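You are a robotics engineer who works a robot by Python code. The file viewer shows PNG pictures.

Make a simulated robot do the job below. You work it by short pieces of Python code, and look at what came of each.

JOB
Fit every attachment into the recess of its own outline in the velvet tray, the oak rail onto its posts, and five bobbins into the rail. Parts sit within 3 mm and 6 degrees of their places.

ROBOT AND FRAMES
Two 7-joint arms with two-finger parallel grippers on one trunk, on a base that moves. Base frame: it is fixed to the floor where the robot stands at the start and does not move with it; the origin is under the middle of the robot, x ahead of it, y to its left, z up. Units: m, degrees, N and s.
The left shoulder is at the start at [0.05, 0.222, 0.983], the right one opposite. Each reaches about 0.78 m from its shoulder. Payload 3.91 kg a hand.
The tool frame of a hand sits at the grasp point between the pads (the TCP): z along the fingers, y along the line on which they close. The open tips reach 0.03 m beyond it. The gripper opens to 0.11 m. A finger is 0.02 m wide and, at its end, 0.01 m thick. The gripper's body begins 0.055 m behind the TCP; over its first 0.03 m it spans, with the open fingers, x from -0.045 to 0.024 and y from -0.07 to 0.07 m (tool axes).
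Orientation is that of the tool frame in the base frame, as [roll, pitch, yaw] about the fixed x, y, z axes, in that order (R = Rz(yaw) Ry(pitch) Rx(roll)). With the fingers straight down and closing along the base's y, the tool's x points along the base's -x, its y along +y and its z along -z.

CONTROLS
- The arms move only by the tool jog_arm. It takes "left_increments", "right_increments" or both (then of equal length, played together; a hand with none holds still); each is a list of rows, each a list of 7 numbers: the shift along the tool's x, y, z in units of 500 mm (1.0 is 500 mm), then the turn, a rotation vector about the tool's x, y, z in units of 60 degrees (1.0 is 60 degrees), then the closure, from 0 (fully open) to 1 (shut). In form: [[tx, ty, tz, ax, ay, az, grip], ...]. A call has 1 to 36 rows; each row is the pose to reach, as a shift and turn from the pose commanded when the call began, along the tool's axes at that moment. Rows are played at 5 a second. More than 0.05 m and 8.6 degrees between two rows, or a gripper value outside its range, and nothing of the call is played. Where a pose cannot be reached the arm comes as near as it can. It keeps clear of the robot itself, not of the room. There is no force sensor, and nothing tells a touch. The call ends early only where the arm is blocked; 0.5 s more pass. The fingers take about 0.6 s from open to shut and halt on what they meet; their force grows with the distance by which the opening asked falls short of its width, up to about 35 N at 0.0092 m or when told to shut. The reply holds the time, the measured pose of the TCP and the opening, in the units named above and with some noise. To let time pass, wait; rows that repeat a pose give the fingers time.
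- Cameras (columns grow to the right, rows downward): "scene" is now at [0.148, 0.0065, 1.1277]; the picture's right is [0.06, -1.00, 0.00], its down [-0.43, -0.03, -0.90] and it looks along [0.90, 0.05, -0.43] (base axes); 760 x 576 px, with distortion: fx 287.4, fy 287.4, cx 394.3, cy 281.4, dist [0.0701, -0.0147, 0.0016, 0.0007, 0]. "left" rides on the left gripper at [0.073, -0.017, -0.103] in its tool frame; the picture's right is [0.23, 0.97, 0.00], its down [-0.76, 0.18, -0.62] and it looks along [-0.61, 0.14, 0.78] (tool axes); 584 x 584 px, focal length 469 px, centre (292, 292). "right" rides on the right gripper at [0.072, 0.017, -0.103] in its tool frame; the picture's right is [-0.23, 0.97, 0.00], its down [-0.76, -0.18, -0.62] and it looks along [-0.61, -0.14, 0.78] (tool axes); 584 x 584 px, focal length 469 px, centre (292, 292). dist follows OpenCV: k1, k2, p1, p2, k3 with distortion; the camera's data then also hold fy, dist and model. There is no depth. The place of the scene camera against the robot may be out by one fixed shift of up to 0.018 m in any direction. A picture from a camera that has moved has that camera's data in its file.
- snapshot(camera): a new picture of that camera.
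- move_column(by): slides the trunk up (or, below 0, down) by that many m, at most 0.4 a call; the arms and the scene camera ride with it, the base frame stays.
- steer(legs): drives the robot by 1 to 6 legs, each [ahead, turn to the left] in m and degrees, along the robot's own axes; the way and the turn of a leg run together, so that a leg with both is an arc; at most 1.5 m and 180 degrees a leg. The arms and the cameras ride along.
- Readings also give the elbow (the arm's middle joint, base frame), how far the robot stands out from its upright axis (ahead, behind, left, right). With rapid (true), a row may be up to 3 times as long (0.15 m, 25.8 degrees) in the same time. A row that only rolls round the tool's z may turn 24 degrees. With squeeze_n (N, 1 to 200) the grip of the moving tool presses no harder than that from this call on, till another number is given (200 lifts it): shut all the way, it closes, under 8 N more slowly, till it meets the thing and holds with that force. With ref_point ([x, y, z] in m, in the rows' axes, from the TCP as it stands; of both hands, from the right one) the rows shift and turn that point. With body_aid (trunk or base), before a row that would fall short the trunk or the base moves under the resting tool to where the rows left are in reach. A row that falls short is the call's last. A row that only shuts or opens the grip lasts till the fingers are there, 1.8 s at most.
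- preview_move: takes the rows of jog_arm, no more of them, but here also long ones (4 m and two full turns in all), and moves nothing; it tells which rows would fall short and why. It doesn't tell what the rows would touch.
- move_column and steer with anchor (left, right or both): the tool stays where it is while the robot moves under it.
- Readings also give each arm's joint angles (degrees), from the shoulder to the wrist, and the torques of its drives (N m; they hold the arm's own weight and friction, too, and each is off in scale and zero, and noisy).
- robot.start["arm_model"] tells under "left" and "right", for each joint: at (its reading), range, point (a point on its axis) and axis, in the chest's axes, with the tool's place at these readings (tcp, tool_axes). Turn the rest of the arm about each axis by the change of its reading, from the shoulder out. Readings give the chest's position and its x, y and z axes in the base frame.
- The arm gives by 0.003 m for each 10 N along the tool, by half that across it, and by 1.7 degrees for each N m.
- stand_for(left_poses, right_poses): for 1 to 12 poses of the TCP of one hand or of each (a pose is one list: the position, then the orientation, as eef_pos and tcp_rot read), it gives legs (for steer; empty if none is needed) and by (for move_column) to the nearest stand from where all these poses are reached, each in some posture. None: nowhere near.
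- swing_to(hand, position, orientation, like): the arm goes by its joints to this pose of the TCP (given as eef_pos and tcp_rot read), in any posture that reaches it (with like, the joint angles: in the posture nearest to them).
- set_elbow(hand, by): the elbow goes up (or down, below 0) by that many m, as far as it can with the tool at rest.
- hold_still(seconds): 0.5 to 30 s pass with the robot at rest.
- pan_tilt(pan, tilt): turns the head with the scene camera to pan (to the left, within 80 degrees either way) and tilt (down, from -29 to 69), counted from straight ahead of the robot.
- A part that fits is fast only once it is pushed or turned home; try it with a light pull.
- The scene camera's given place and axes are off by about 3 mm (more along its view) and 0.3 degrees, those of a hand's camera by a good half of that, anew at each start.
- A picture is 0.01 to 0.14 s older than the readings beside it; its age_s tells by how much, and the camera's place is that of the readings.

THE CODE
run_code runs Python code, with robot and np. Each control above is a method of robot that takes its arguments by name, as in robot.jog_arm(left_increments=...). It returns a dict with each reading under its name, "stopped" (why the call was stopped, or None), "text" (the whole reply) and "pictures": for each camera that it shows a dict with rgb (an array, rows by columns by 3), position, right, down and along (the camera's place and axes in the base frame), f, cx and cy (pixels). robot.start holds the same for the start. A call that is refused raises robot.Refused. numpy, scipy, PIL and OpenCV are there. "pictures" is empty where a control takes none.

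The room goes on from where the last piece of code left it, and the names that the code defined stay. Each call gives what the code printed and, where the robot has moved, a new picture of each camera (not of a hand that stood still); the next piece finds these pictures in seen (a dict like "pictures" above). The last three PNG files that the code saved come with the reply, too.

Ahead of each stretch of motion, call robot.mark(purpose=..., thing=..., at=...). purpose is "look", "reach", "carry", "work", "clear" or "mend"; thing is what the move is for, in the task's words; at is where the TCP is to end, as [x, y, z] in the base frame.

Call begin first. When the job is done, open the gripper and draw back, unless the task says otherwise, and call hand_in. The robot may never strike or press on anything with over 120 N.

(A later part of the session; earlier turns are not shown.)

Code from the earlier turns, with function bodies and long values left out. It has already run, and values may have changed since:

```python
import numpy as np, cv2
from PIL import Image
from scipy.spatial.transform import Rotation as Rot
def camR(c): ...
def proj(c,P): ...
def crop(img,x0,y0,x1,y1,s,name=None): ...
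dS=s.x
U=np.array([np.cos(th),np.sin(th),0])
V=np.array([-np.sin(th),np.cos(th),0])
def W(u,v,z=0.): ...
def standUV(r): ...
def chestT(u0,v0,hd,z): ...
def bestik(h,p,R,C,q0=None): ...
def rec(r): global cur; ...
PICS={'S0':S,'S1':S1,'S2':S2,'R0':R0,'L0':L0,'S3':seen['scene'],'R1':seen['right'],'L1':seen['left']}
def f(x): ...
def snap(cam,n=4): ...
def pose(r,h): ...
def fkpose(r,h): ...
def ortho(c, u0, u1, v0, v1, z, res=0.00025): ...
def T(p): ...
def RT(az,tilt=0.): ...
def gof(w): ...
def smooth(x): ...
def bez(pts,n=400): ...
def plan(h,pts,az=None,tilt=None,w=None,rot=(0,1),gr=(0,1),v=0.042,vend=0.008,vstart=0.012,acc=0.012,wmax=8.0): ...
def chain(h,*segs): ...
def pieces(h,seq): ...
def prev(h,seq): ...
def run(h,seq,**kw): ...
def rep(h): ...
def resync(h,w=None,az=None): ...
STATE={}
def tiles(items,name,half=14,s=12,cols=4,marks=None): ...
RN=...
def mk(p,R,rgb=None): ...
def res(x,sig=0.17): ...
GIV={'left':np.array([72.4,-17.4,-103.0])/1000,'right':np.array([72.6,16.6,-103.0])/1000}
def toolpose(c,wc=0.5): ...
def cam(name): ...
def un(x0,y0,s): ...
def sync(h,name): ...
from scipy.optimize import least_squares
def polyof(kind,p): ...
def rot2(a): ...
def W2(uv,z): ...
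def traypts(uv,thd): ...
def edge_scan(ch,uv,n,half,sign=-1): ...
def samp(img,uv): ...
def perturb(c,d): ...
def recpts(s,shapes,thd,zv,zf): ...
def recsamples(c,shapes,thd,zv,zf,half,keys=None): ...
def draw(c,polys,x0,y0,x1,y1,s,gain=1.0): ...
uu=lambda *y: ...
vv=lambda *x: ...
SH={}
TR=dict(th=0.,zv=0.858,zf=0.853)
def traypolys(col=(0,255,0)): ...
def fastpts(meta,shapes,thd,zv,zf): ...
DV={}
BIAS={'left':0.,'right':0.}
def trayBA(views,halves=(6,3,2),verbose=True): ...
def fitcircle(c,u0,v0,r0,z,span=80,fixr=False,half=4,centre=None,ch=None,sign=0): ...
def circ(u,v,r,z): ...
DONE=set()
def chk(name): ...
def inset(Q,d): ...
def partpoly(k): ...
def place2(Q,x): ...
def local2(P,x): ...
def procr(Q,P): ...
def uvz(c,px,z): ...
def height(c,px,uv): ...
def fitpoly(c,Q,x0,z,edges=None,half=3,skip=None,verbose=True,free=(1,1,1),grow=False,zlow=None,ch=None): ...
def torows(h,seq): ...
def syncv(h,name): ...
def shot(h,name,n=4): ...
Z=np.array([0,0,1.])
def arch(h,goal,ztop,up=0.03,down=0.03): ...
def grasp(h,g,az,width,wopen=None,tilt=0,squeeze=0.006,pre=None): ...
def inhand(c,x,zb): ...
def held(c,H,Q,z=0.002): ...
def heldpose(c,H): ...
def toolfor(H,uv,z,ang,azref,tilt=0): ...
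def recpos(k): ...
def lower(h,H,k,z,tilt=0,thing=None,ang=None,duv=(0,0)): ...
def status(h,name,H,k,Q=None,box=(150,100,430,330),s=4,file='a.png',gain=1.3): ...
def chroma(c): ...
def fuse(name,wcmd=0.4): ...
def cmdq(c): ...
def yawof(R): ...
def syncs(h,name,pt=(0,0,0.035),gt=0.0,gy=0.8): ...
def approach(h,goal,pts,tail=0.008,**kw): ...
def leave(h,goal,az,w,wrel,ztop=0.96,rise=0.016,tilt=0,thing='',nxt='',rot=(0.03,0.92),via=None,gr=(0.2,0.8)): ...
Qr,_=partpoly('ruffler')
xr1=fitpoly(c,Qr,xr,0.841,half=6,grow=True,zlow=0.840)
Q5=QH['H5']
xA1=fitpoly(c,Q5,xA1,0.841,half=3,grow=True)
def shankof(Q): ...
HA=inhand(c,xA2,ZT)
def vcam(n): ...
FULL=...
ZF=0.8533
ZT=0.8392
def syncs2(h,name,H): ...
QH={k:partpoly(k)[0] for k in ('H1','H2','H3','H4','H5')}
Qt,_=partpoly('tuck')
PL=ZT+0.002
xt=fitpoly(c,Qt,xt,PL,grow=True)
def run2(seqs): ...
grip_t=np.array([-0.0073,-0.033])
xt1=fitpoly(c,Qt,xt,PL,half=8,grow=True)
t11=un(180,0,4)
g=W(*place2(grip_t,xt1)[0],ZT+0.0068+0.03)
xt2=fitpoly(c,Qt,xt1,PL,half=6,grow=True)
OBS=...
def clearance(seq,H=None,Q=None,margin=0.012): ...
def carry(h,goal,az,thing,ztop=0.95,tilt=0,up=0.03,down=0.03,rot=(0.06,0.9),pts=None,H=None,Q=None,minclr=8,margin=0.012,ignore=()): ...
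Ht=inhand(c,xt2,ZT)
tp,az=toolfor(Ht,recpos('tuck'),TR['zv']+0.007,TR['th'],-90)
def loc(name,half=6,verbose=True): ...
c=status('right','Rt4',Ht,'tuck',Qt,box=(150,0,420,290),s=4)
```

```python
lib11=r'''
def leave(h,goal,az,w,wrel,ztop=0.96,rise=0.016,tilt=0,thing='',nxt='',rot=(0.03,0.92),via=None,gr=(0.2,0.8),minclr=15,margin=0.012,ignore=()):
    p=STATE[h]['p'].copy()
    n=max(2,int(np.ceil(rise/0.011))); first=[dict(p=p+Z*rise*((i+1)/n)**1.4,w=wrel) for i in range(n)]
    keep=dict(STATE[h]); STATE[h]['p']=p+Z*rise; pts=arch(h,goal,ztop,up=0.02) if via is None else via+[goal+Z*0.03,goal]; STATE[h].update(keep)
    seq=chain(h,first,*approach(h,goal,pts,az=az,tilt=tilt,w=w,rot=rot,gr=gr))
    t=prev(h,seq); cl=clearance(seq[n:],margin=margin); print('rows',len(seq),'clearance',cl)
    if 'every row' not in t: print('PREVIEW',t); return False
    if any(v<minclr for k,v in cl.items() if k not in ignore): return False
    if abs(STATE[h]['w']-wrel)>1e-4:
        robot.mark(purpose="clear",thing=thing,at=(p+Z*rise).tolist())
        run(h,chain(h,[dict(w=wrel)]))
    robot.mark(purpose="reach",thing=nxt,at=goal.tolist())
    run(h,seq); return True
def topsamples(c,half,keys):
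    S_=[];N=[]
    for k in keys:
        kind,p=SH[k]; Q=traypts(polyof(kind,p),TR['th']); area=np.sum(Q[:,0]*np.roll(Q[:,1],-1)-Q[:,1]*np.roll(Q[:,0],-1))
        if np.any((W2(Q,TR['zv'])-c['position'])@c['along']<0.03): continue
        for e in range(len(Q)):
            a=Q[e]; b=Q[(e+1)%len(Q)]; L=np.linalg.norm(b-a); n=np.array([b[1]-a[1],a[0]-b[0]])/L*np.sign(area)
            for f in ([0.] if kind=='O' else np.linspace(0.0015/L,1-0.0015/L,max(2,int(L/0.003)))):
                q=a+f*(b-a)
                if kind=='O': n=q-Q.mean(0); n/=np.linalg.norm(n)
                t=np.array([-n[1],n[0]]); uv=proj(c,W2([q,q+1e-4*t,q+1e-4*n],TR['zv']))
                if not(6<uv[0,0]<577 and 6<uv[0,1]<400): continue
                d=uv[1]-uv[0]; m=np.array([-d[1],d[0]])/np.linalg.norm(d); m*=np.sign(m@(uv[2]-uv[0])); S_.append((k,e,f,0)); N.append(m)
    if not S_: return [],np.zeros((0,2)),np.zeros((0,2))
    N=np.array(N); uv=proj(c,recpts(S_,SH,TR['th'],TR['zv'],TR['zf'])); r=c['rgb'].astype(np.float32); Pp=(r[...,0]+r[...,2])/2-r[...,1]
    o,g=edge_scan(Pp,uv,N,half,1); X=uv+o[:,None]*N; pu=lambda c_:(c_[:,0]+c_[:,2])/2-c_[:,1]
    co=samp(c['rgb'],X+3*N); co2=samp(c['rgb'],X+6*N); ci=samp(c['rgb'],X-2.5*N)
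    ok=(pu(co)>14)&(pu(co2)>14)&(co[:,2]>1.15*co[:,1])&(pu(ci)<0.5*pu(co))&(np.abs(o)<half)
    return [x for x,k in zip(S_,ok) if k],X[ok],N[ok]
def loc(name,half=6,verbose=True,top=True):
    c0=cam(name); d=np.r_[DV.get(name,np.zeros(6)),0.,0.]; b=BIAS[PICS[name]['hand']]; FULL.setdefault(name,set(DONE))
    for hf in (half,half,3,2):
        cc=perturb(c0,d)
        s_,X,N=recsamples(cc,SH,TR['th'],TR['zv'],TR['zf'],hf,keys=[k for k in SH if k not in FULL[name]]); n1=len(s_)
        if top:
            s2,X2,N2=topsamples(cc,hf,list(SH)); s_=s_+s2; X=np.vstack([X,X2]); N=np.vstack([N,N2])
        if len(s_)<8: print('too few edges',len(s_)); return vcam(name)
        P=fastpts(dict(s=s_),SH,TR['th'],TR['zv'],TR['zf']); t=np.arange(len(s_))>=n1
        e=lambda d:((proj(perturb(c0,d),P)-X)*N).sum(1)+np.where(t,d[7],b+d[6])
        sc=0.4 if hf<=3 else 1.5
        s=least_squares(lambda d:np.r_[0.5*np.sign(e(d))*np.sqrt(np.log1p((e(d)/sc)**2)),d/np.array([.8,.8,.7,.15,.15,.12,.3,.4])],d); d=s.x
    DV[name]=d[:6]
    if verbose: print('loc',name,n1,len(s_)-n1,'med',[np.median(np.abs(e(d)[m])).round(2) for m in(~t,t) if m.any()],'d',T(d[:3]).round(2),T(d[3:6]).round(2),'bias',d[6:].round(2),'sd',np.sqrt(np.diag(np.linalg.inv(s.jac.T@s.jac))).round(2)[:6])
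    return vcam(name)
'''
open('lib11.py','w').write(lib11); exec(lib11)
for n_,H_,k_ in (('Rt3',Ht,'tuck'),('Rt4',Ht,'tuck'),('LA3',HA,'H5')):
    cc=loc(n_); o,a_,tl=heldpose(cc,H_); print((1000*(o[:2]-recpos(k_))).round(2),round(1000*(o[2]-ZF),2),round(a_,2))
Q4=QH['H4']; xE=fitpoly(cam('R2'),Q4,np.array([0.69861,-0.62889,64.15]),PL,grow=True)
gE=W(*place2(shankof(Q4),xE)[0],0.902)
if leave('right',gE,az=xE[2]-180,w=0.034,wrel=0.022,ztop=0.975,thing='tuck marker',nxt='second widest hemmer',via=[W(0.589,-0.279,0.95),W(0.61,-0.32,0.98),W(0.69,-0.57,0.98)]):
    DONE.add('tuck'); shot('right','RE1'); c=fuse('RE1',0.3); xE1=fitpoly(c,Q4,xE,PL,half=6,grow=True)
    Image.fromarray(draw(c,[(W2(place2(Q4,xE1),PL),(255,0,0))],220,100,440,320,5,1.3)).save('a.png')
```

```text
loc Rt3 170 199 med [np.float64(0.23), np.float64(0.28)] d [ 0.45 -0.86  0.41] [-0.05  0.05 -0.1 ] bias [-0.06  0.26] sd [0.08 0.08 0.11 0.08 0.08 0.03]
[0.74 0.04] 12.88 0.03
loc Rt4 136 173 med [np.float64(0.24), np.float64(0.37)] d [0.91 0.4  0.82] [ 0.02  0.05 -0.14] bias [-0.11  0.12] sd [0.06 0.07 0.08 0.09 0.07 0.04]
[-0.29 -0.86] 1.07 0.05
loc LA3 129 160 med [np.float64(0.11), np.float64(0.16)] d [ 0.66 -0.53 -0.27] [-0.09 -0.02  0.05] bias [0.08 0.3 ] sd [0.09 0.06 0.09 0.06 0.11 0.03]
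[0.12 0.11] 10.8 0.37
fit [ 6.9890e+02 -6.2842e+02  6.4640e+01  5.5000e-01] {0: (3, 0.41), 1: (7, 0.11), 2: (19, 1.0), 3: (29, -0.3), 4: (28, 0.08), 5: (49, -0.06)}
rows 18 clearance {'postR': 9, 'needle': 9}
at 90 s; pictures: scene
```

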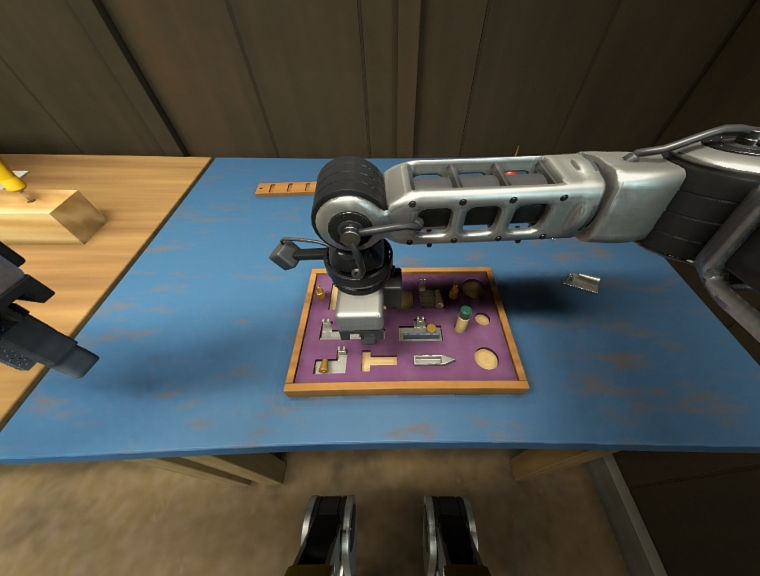

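```python
def clearance(seq,H=None,Q=None,margin=0.012):
    out={}; fine=[]
    for a,b in zip(seq[:-1],seq[1:]):
        for f in (0,.25,.5,.75): fine.append({k:a[k]+f*(b[k]-a[k]) for k in('p','az','tilt','w')})
    for s in fine+[seq[-1]]:
        R=RT(s['az'],s['tilt']); hw=s['w']/2
        P=[(x,sy*y,z) for x in(-.01,0,.01) for sy in(-1,1) for y,z in((hw,.03),(hw+.01,.03),(hw+.018,.005),(hw+.022,-.03))]+[(x,y,-.055) for x in(-.045,-.028,-.01,.007,.024) for y in np.linspace(-.07,.07,9)]+[(.073,y,-.08) for y in(-.03,0,.03)]
        P=np.array(P)
        if H is not None:
            Qd=np.vstack([Q[:,:2]*(1-f)+np.roll(Q[:,:2],-1,0)*f for f in np.linspace(0,1,12)]); P=np.vstack([P,H[0]+np.c_[Qd,np.zeros(len(Qd))]@H[1].T])
        X=s['p']+P@R.T; X=np.c_[X@U,X@V,X[:,2]]
        for k,(u,v,r_,top) in OBS.items():
            m=np.hypot(X[:,0]-u,X[:,1]-v)<r_+margin
            if m.any(): out[k]=min(out.get(k,999),round(float(X[m,2].min()-top)*1000))
    return out
if leave('right',gE,az=xE[2]-180,w=0.034,wrel=0.022,ztop=0.975,thing='tuck marker',nxt='second widest hemmer',via=[W(0.589,-0.279,0.94),W(0.61,-0.32,0.965),W(0.69,-0.57,0.965)]):
    DONE.add('tuck'); shot('right','RE1'); c=fuse('RE1',0.3); xE1=fitpoly(c,Q4,xE,PL,half=6,grow=True)
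    Image.fromarray(draw(c,[(W2(place2(Q4,xE1),PL),(255,0,0))],220,100,440,320,5,1.3)).save('a.png')
```

```text
rows 18 clearance {'postR': 42, 'needle': 21}
right t 90.4 T [ 0.5877 -0.279   0.8897] err mm [-1.2 -0.4  1.2] rot err [ 0.   -0.1   0.17] w 0.0217 q [79.6, 11.5, -90.0, 105.7, -100.4, 90.8, 2.7] elbow [ 0.58 -0.57  1.08] chest z 1.1338
right t 94.4 T [ 0.6995 -0.6081  0.9014] err mm [ 0.8 -0.1 -0.6] rot err [-0.13 -0.05 -0.14] w 0.034 q [77.3, 58.6, -80.9, 98.1, -97.0, 89.3, -26.4] elbow [ 0.46 -0.77  1.1 ] chest z 1.1338
fit [ 6.9835e+02 -6.2921e+02  6.4510e+01  4.0000e-02] {0: (7, 0.11), 1: (10, 0.3), 2: (11, -0.08), 3: (3, 1.49), 4: (18, -0.03), 5: (40, 0.01)}
at 94 s; pictures: scene, right, a.png
```

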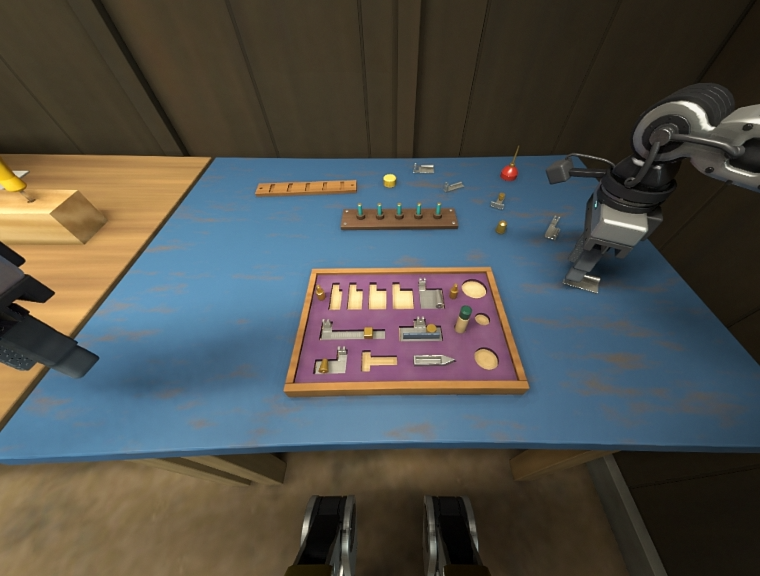

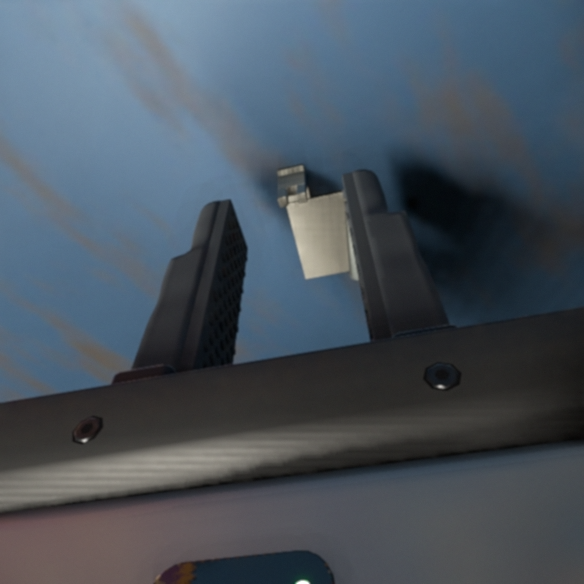

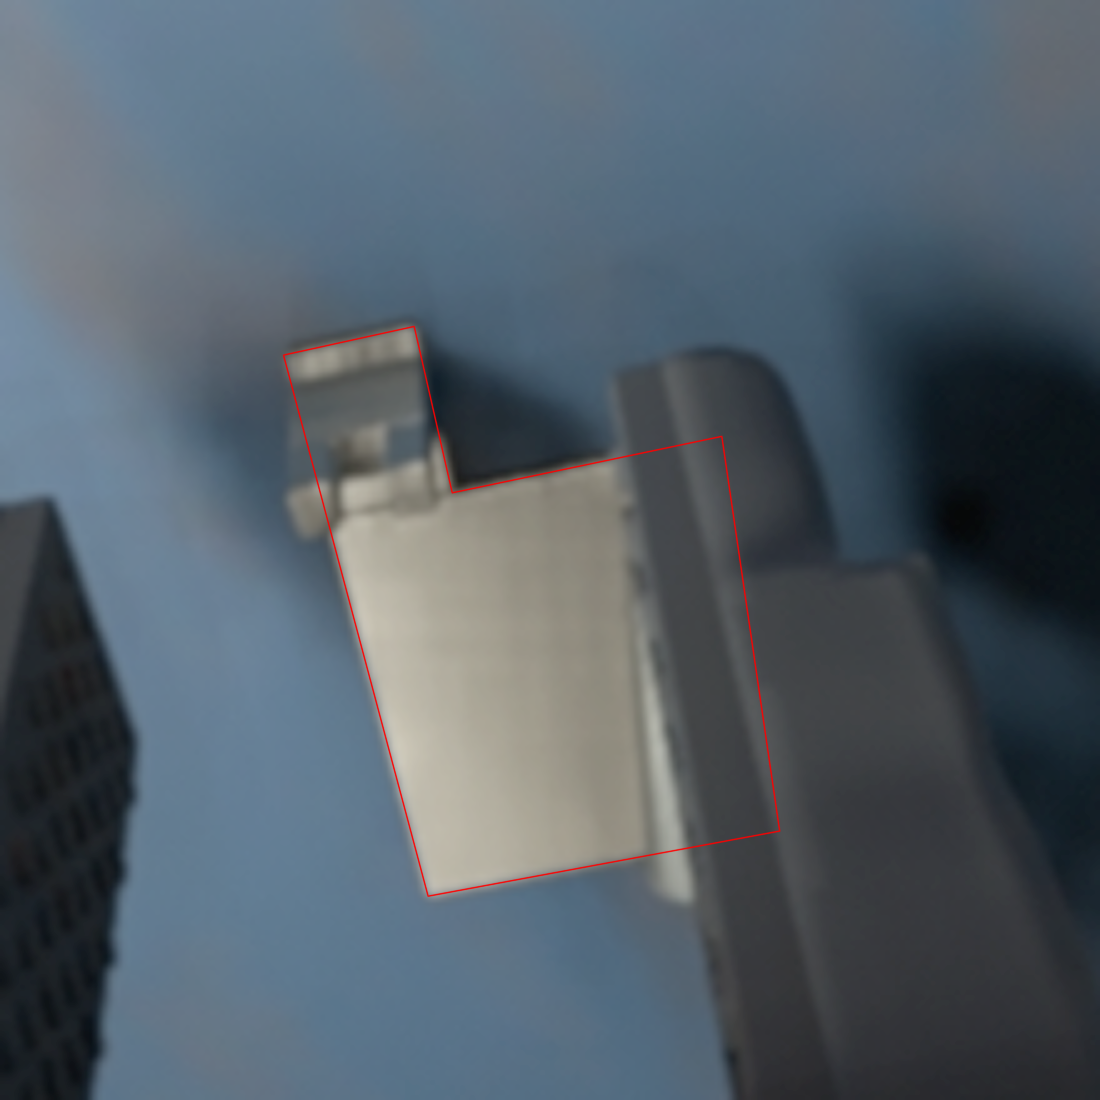

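```python
xE1=fitpoly(c,Q4,xE1,PL,edges=[0,1,(2,0,.6),(4,.4,1),(5,0,.7)],half=3,grow=True)
syncs('right','RE1',gt=0.6)
g=W(*place2(shankof(Q4),xE1)[0],ZT+0.008+0.03)
robot.mark(purpose="reach",thing="second widest hemmer",at=g.tolist())
grasp('right',g,xE1[2]-180,0.0096); shot('right','RE2'); c=fuse('RE2')
xE2=fitpoly(c,Q4,xE1,PL,edges=[0,(4,.7,1),(5,0,.7)],half=5,grow=False)
Image.fromarray(draw(c,[(W2(place2(Q4,xE2),PL),(255,0,0))],230,150,410,330,6,1.5)).save('a.png')
```

```text
fit [ 6.9835e+02 -6.2921e+02  6.4540e+01  5.0000e-02] {0: (7, 0.12), 1: (10, 0.31), 2: (10, -0.1), 4: (17, -0.02), 5: (35, 0.01)}
sync [ 0.33 -0.24 -0.43] [-0.15 -0.02 -0.04]
right t 96.4 T [ 0.698  -0.6097  0.8768] err mm [-0.1 -0.9 -0.4] rot err [ 0.09 -0.04  0.06] w 0.0092 q [74.6, 58.5, -81.8, 97.5, -98.5, 86.1, -26.7] elbow [ 0.46 -0.77  1.09] chest z 1.1338
fit [ 698.48 -629.46   64.91   -0.  ] {0: (4, -0.14), 5: (30, 0.02)}
at 96 s; pictures: scene, right, a.png
```

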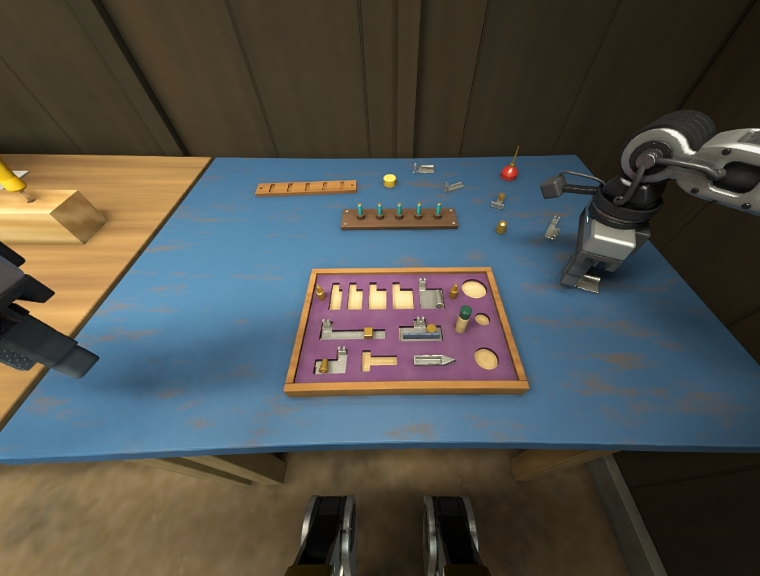

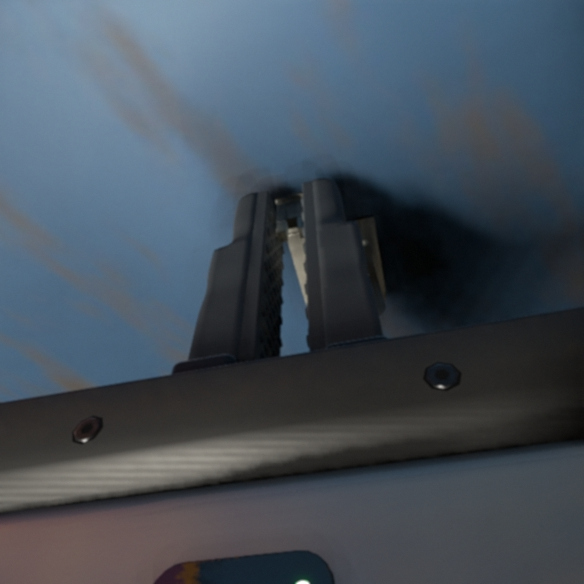

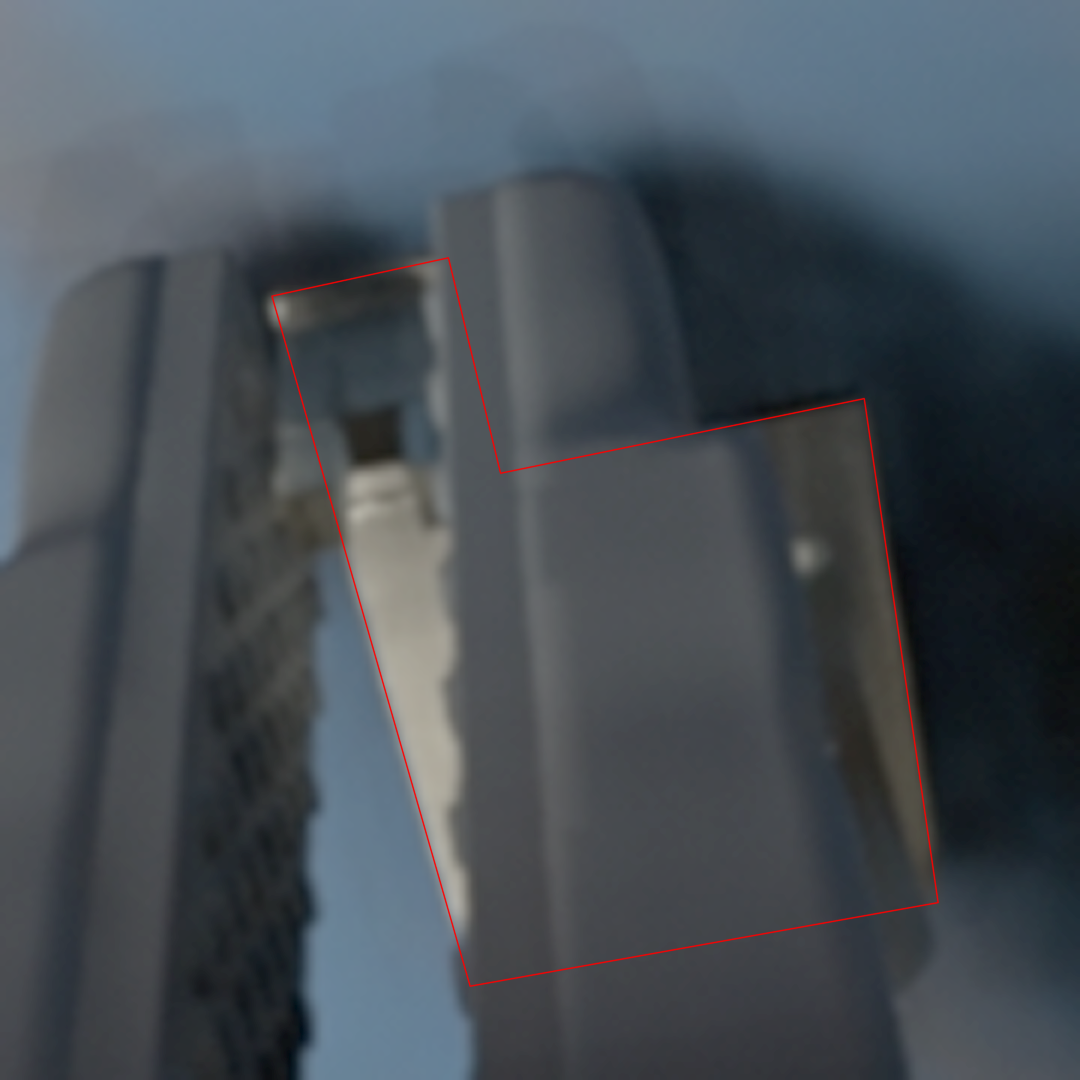

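```python
xE2=fitpoly(c,Q4,xE2,PL,edges=[0,(2,.65,1),(3,0,.8),(5,0.1,.7)],half=3,grow=True)
HE=inhand(c,xE2,ZT); print(HE[0]*1000)
tp,az=toolfor(HE,recpos('H4'),TR['zv']+0.006,TR['th'],-180); print(T(tp),az)
if carry('right',tp,az,'second widest hemmer',ztop=0.965,up=0.04,down=0.05,rot=(0.05,0.85),H=HE,Q=Q4,minclr=15):
    shot('right','RE3'); c=status('right','RE3',HE,'H4',Q4,box=(170,110,450,340),s=5)
```

```text
fit [ 6.9845e+02 -6.2963e+02  6.5190e+01  9.0000e-02] {0: (4, -0.47), 2: (6, 0.08), 3: (29, -0.05), 5: (30, 0.0)}
[-18.46084563   8.93510567  37.92846518]
[ 0.68165053 -0.31973681  0.90343215] -180.56049113994766
rows 17 clearance {'postR': 36}
right t 100.0 T [ 0.6817 -0.3188  0.9034] err mm [ 0.  1. -0.] rot err [-0.   -0.1   0.06] w 0.0092 q [80.8, 16.1, -85.3, 91.5, -98.9, 92.3, 74.6] elbow [ 0.59 -0.59  1.08] chest z 1.1304
loc RE3 73 221 med [np.float64(0.18), np.float64(0.27)] d [ 0.5  -0.91  1.1 ] [-0.15  0.05 -0.11] bias [-0.11  0.16] sd [0.11 0.1  0.1  0.07 0.11 0.06]
H4 off mm [-0.22 -0.51] z above floor 13.16 ang -0.06 tilt 0.17 cmd err [-0.23 -0.43  0.94]
at 100 s; pictures: scene, right, a.png
```

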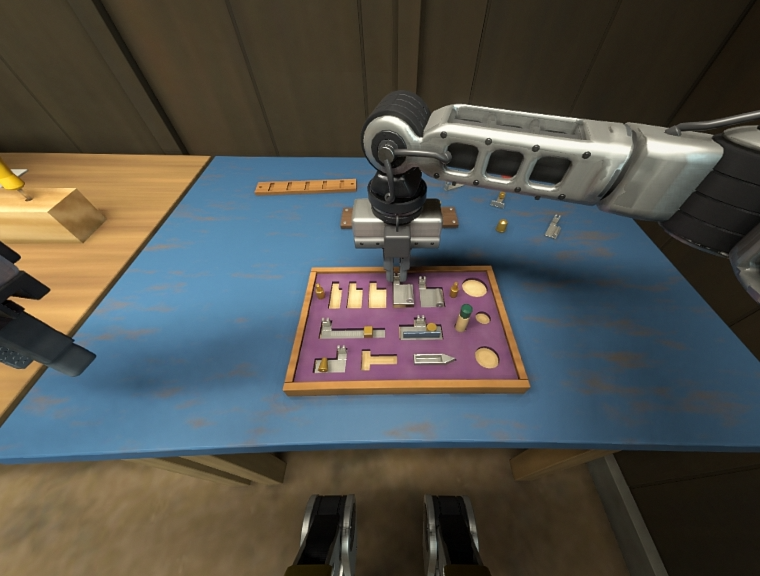

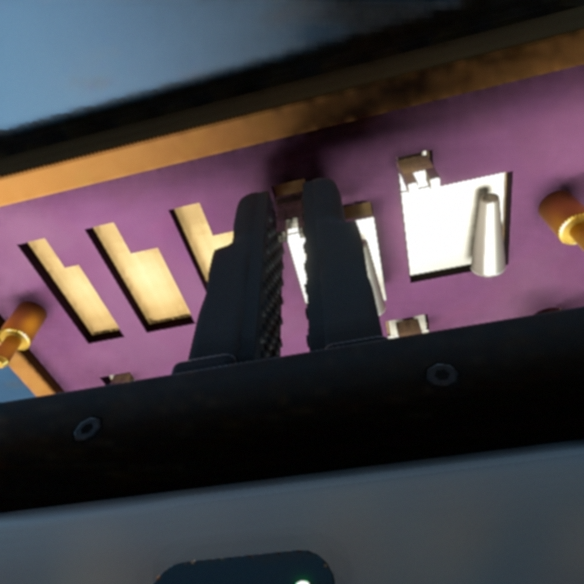

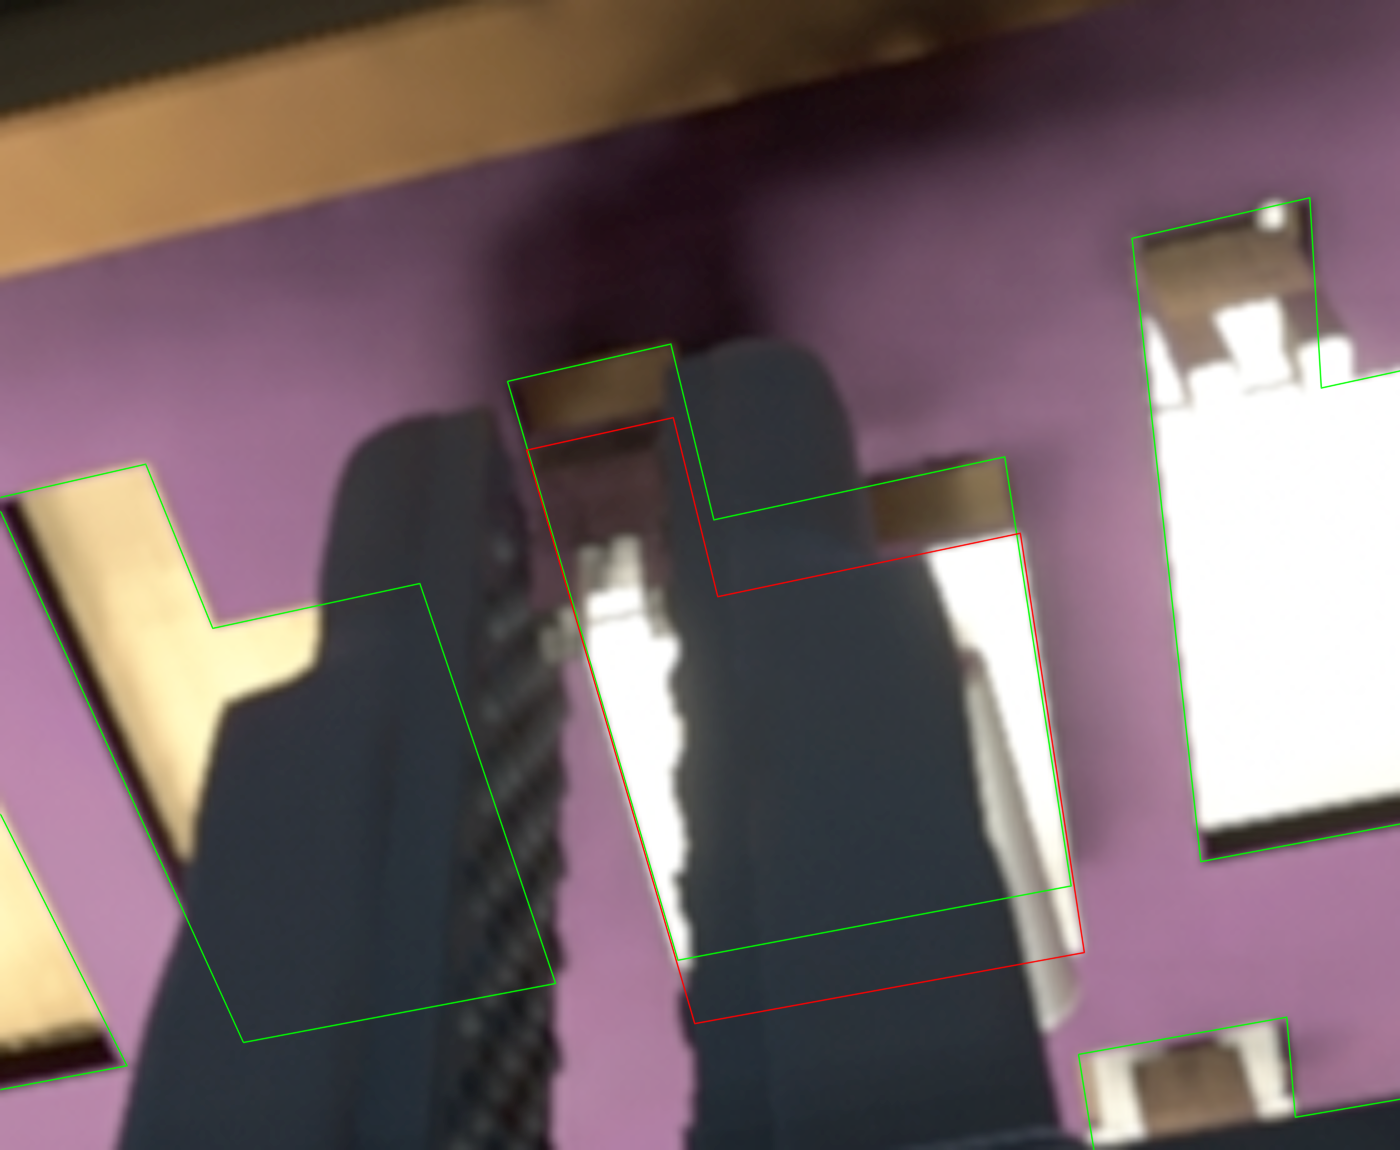

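```python
ZB={'left':-0.0001,'right':0.0007}
def toolpose(c,wc=0.5):
    h=c['hand']; p,R=pose(c['read'],h)
    Rc=camR(c)@RN[h].T; pc=c['position']-Rc@GIV[h]
    Rm=Rot.from_rotvec(wc*Rot.from_matrix(Rc@R.T).as_rotvec()).as_matrix()@R
    return wc*pc+(1-wc)*p+Z*ZB[h],Rm
for n_ in list(DV):
    DV[n_]=DV[n_]-np.r_[0,0,ZB[PICS[n_]['hand']]*1000,0,0,0]
p_,R_=PICS['RE2']['tp']; PICS['RE2']['tp']=(p_+Z*0.0007,R_); c=cam('RE2')
xE2=fitpoly(c,Q4,xE2,PL,edges=[0,(2,.65,1),(3,0,.8),(5,0.1,.7)],half=3,grow=True); HE=inhand(c,xE2,ZT); print(HE[0]*1000)
c=status('right','RE3',HE,'H4',Q4,box=(170,110,450,340),s=5)
syncs('right','RE3',pt=HE[0],gy=0.6)
lower('right',HE,'H4',ZF-0.0008,thing='second widest hemmer'); shot('right','RE4'); c=status('right','RE4',HE,'H4',Q4,box=(170,110,450,340),s=4)
crop(PICS['S4']['rgb'],485,185,575,245,14,'b.png');
```

```text
fit [ 6.9821e+02 -6.3006e+02  6.5180e+01  1.7000e-01] {0: (4, -0.65), 2: (6, 0.08), 3: (29, -0.03), 5: (30, 0.0)}
[-18.94616346   8.90934033  38.62737129]
loc RE3 75 221 med [np.float64(0.17), np.float64(0.24)] d [ 0.51 -0.9   0.41] [-0.16  0.05 -0.11] bias [-0.08  0.16] sd [0.11 0.1  0.1  0.07 0.11 0.06]
H4 off mm [-0.7  -0.48] z above floor 12.47 ang -0.07 tilt 0.18 cmd err [-0.23 -0.43  0.95]
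sync [-0.22 -0.51  0.96] [-0.16 -0.03 -0.06]
right t 101.3 T [ 0.6807 -0.3192  0.8914] err mm [-1.4  0.5  0.3] rot err [-0.   -0.1   0.15] w 0.0092 q [79.7, 15.9, -86.1, 90.9, -100.0, 91.1, 74.2] elbow [ 0.58 -0.59  1.08] chest z 1.1304
loc RE4 75 188 med [np.float64(0.28), np.float64(0.21)] d [ 1.69 -0.41 -0.2 ] [-0.1   0.06 -0.14] bias [-0.01  0.16] sd [0.11 0.09 0.1  0.06 0.11 0.06]
H4 off mm [ 0.04 -0.04] z above floor -0.05 ang -0.02 tilt 0.14 cmd err [0.02 0.03 0.75]
at 101 s; pictures: scene, right, a.png, b.png
```

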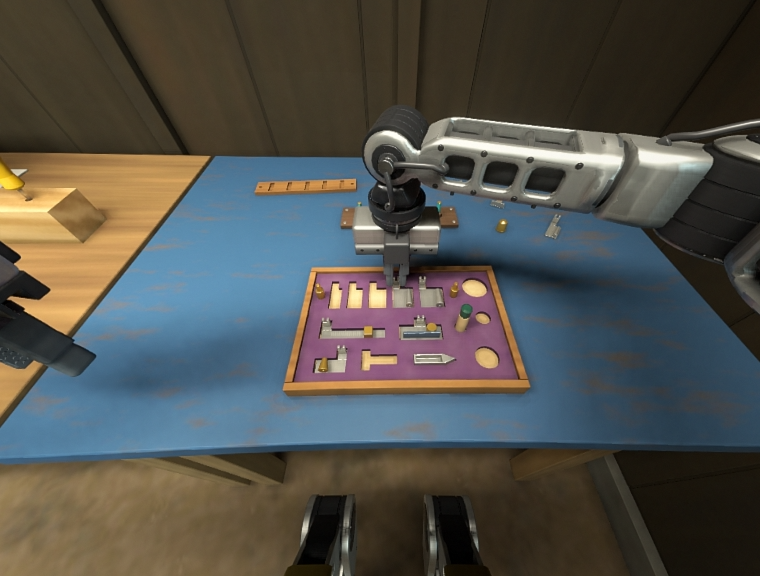

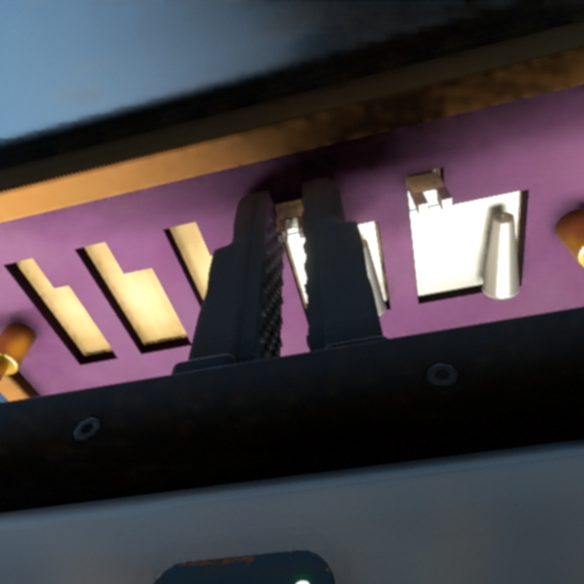

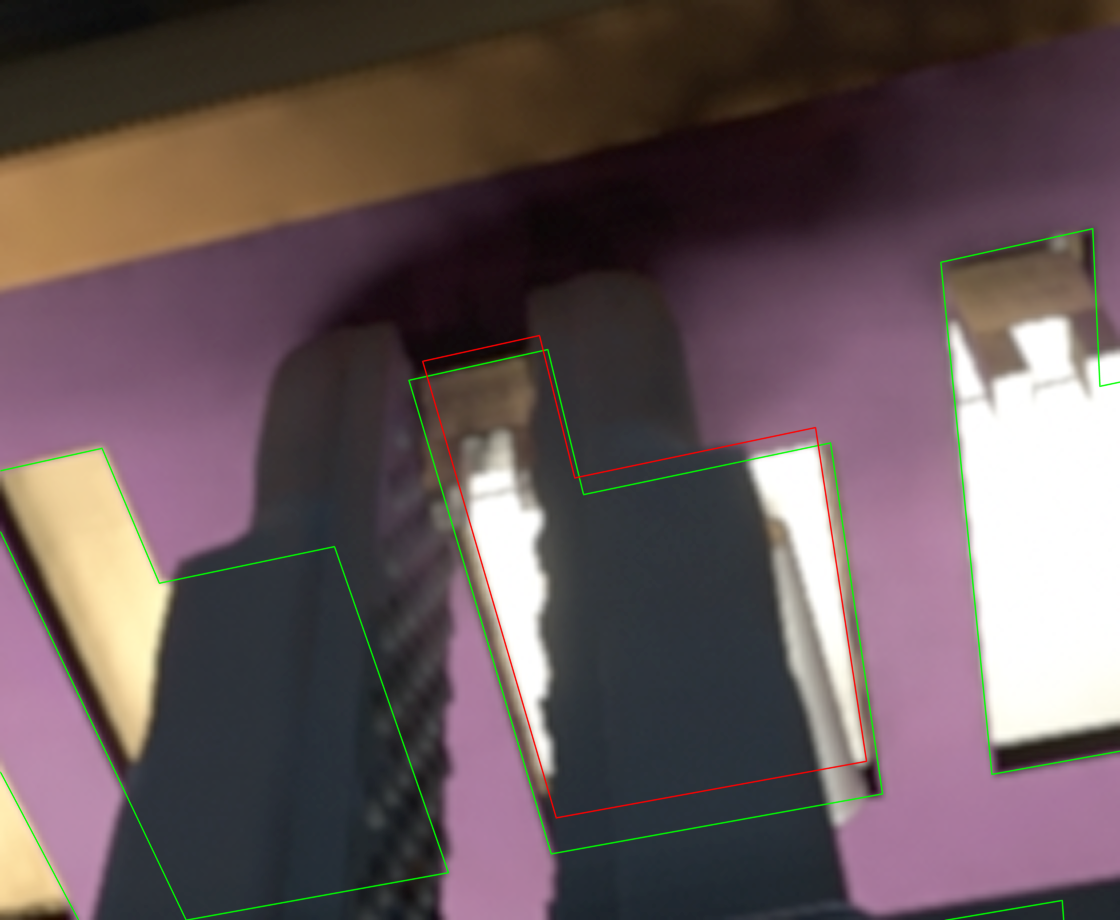

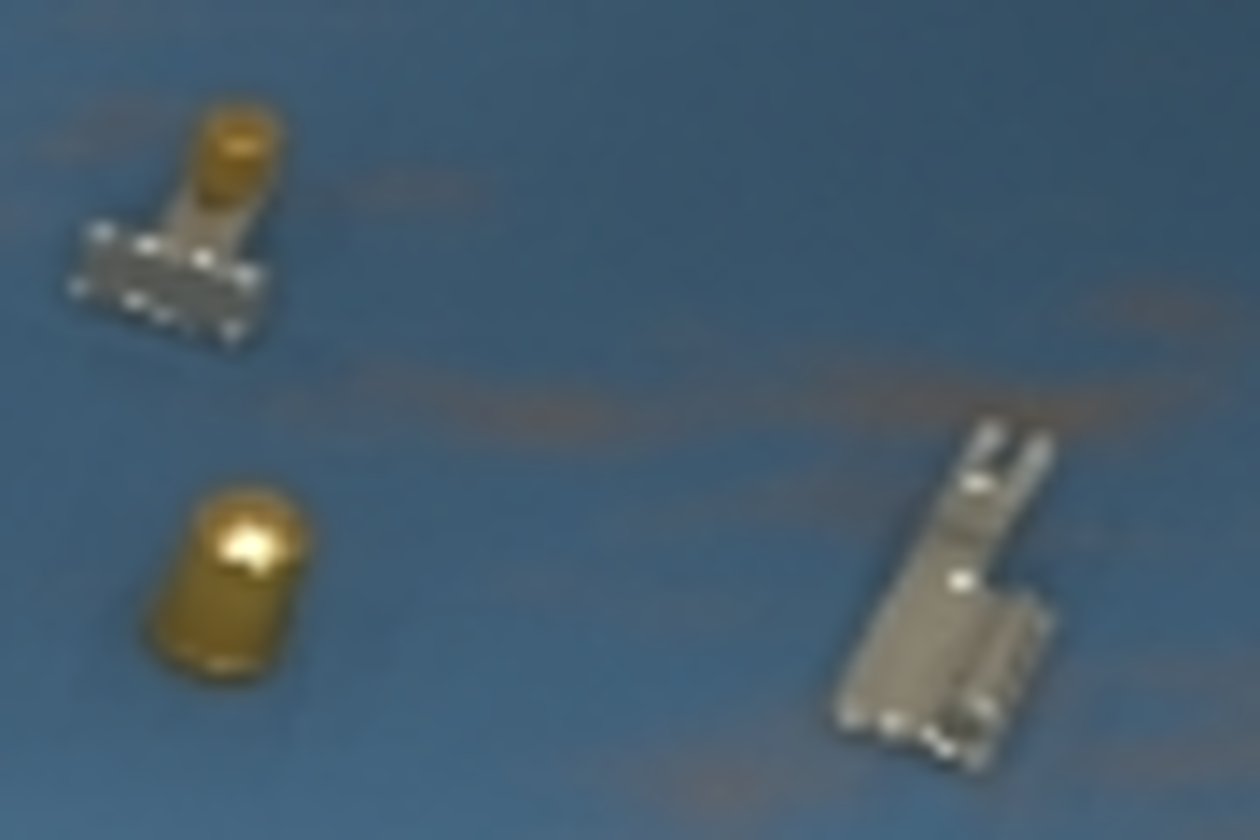

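```python
def pscene(c,d):
    o=dict(c); R=Rot.from_rotvec(np.radians(d[3:6])).as_matrix()@camR(c); o.update(position=c['position']+d[:3]/1000,right=R[:,0],down=R[:,1],along=R[:,2]); return o
S4=PICS['S4']; Rb=Rot.from_euler('z',7.2,degrees=True).as_matrix(); d=np.r_[1000*(Rb@dS),0,0,0,0]; d0=d.copy()
t12=un(485,185,14)
extra=[(W2(place2(Qt[[5]],xt),PL)[0],None)]
for hf in (3,2,2):
    s_,X,N=recsamples(pscene(S4,d),SH,TR['th'],TR['zv'],TR['zf'],hf); P=fastpts(dict(s=s_),SH,TR['th'],TR['zv'],TR['zf'])
    e=lambda d:((proj(pscene(S4,d),P)-X)*N).sum(1)+d[6]
    s=least_squares(lambda d:np.r_[0.5*e(d)/0.2,(d-d0)/np.array([6,6,6,.3,.3,.3,.4])],d,loss='soft_l1'); d=s.x
print(len(s_),d.round(2),np.median(np.abs(e(d)))); dS4=d; S4c=pscene(S4,d)
polys=traypolys()+[(W2(place2(Qt,xt),PL),(255,0,0)),(W2(place2(Q4,xE1),PL),(255,0,0)),(W2(place2(Q5,xA1),PL),(255,0,0)),(W2(place2(Qr,xr1),PL),(255,0,0))]
Image.fromarray(draw(S4c,polys,180,150,760,410,2.7)).save('a.png')
Pd=uvz(S4c,[t12(832,718),t12(985,772),t12(1056,612)],PL)
for k in QH: print(k,procr(QH[k][[5,4,3]],Pd))
print('thimble',uvz(S4c,[t12(215,640)],ZT))
```

```text
569 [ 3.84 -9.05 -8.03 -0.13  0.04  0.    0.19] 0.08491967213519148
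H1 (array([  0.83290701,  -0.64154095, -35.69010794]), array([2.56855618, 2.14778683, 1.45806935]))
H2 (array([  0.83431484,  -0.63935724, -32.69950296]), array([0.2581476 , 0.98163291, 1.0972009 ]))
H3 (array([  0.83541416,  -0.63706271, -29.92015025]), array([3.02657276, 2.94743798, 0.85978733]))
H4 (array([  0.83635047,  -0.63481535, -27.43649165]), array([5.97682142, 5.19653358, 1.00083154]))
H5 (array([  0.83714951,  -0.63258159, -25.22972008]), array([9.00009256, 7.41502156, 1.62180496]))
thimble [[ 0.83531147 -0.53452972]]
at 101 s; pictures: a.png
```

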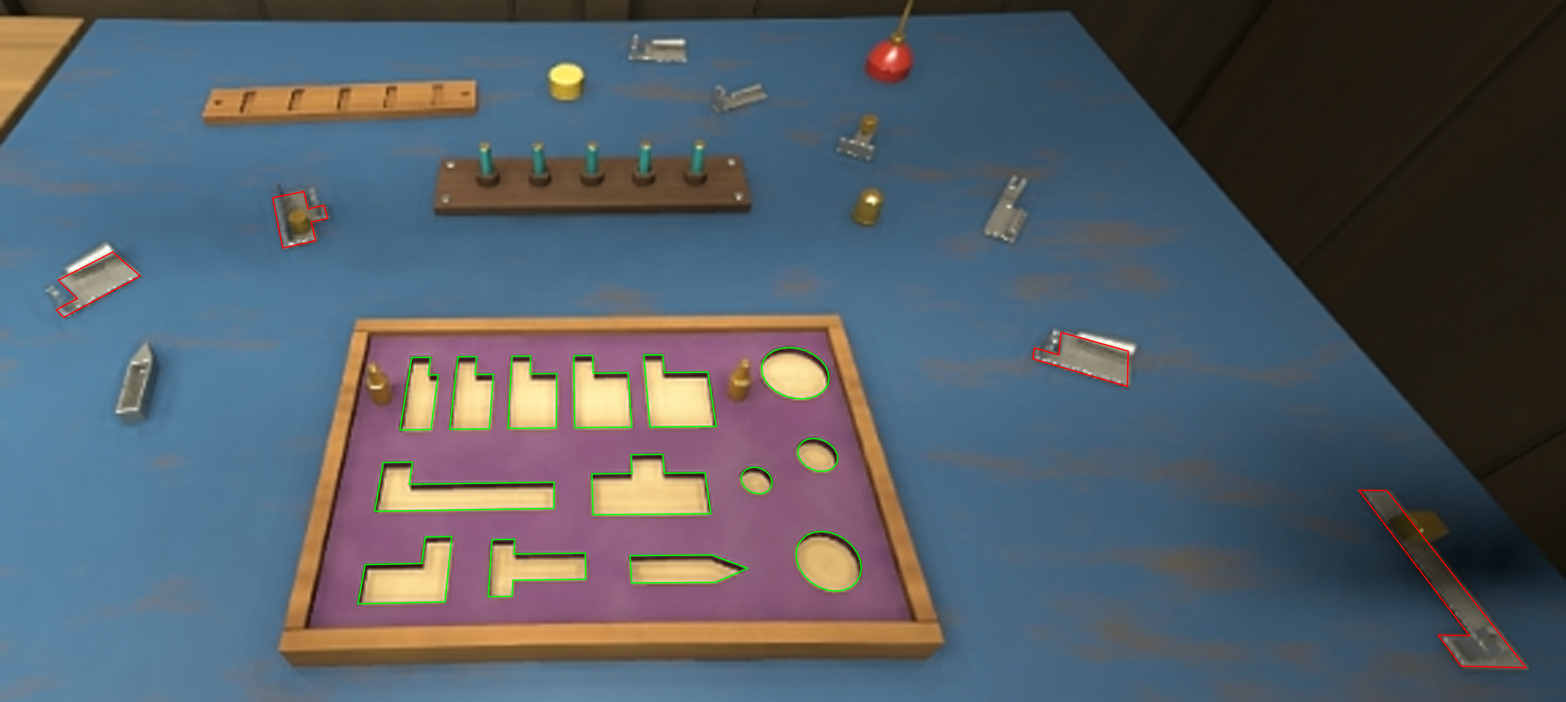

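```python
Q2=QH['H2']; xD=np.array([0.8343,-0.6394,-32.7]); OBS['thimble0']=(0.835,-0.5345,0.011,0.864)
gD=W(*place2(shankof(Q2),xD)[0],0.902)
if leave('right',gD,az=xD[2]-180,w=0.04,wrel=0.017,ztop=0.955,thing='second widest hemmer',nxt='second narrowest hemmer'):
    DONE.add('H4'); shot('right','RD1'); c=fuse('RD1',0.3); xD1=fitpoly(c,Q2,xD,PL,half=9,grow=True)
    Image.fromarray(draw(c,[(W2(place2(Q2,xD1),PL),(255,0,0))],220,100,440,320,5,1.3)).save('a.png')
```

```text
rows 18 clearance {'postR': 89, 'thimble0': 56}
right t 101.8 T [ 0.6807 -0.3193  0.8913] err mm [-1.5  0.4  0.2] rot err [-0.   -0.1   0.15] w 0.017 q [79.7, 15.9, -86.1, 90.9, -100.0, 91.1, 74.2] elbow [ 0.58 -0.59  1.08] chest z 1.1303
right t 105.6 T [ 0.8525 -0.6445  0.9014] err mm [-0.4  0.2 -0.6] rot err [0.19 0.11 0.2 ] w 0.0404 q [83.5, 28.1, -81.0, 34.3, -98.0, 88.5, 37.6] elbow [ 0.56 -0.65  1.1 ] chest z 1.1304
fit [ 8.3373e+02 -6.3901e+02 -3.4260e+01  8.0000e-02] {0: (1, 0.42), 1: (3, -0.37), 3: (17, 0.0), 4: (10, -0.0), 5: (30, -0.01)}
at 106 s; pictures: scene, right, a.png
```

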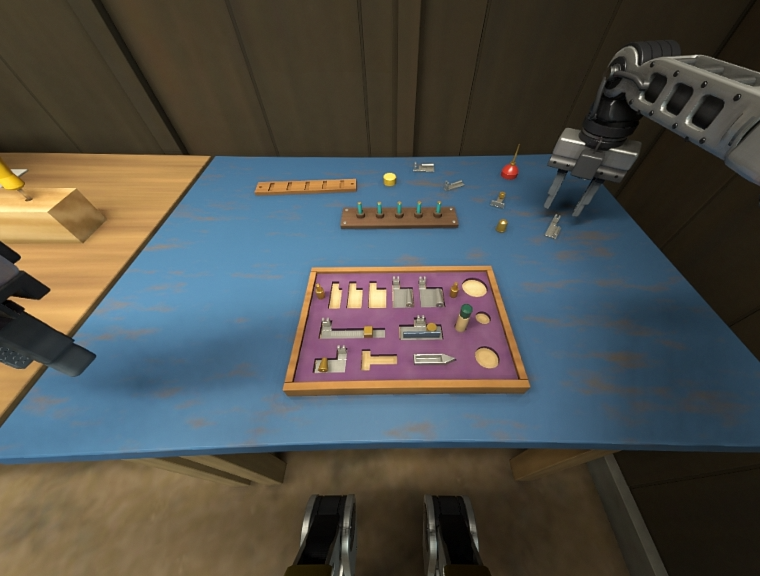

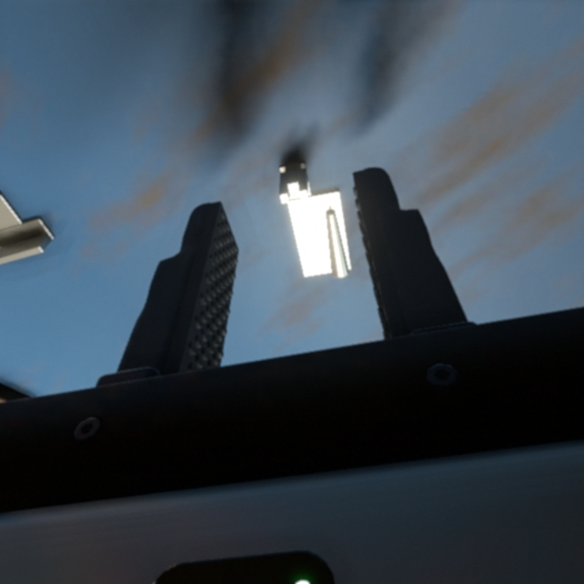

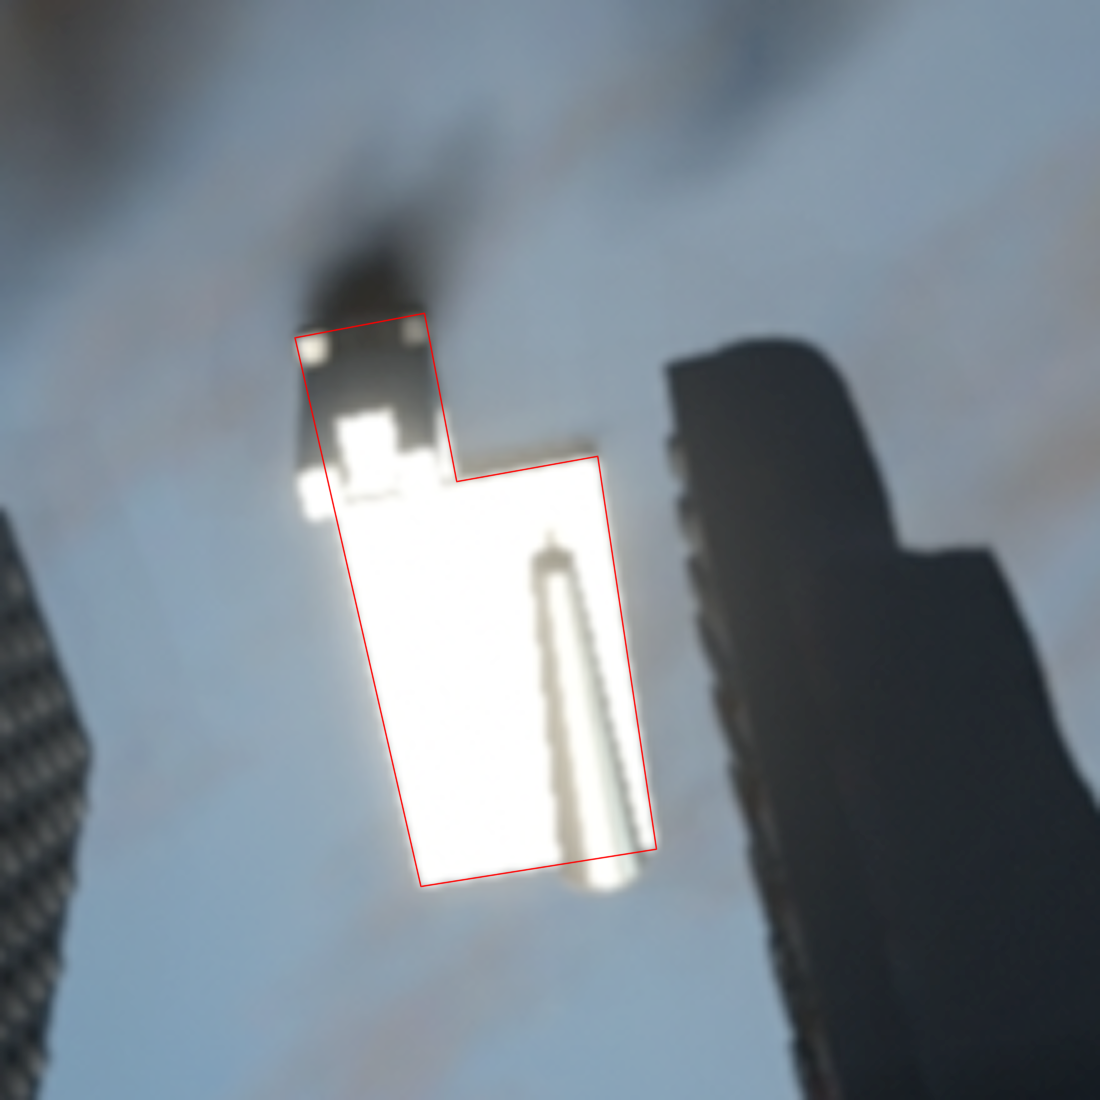

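```python
syncs('right','RD1',gt=0.6)
g=W(*place2(shankof(Q2),xD1)[0],ZT+0.008+0.03)
robot.mark(purpose="reach",thing="second narrowest hemmer",at=g.tolist())
grasp('right',g,xD1[2]-180,0.0096); shot('right','RD2'); c=fuse('RD2')
xD2=fitpoly(c,Q2,xD1,PL,edges=[0,(5,0.1,.7)],half=5,grow=False)
Image.fromarray(draw(c,[(W2(place2(Q2,xD2),PL),(255,0,0))],230,150,410,330,6,1.5)).save('a.png')
```

```text
sync [-0.48  0.08  0.08] [0.19 0.02 0.25]
right t 107.2 T [ 0.8529 -0.6449  0.8764] err mm [ 0.7 -0.1 -0.8] rot err [-0.14 -0.03 -0.14] w 0.0095 q [81.1, 27.2, -81.2, 32.5, -98.3, 85.8, 38.7] elbow [ 0.56 -0.64  1.09] chest z 1.1304
fit [ 833.83 -638.88  -34.63    0.  ] {5: (28, -0.0)}
at 107 s; pictures: scene, right, a.png
```

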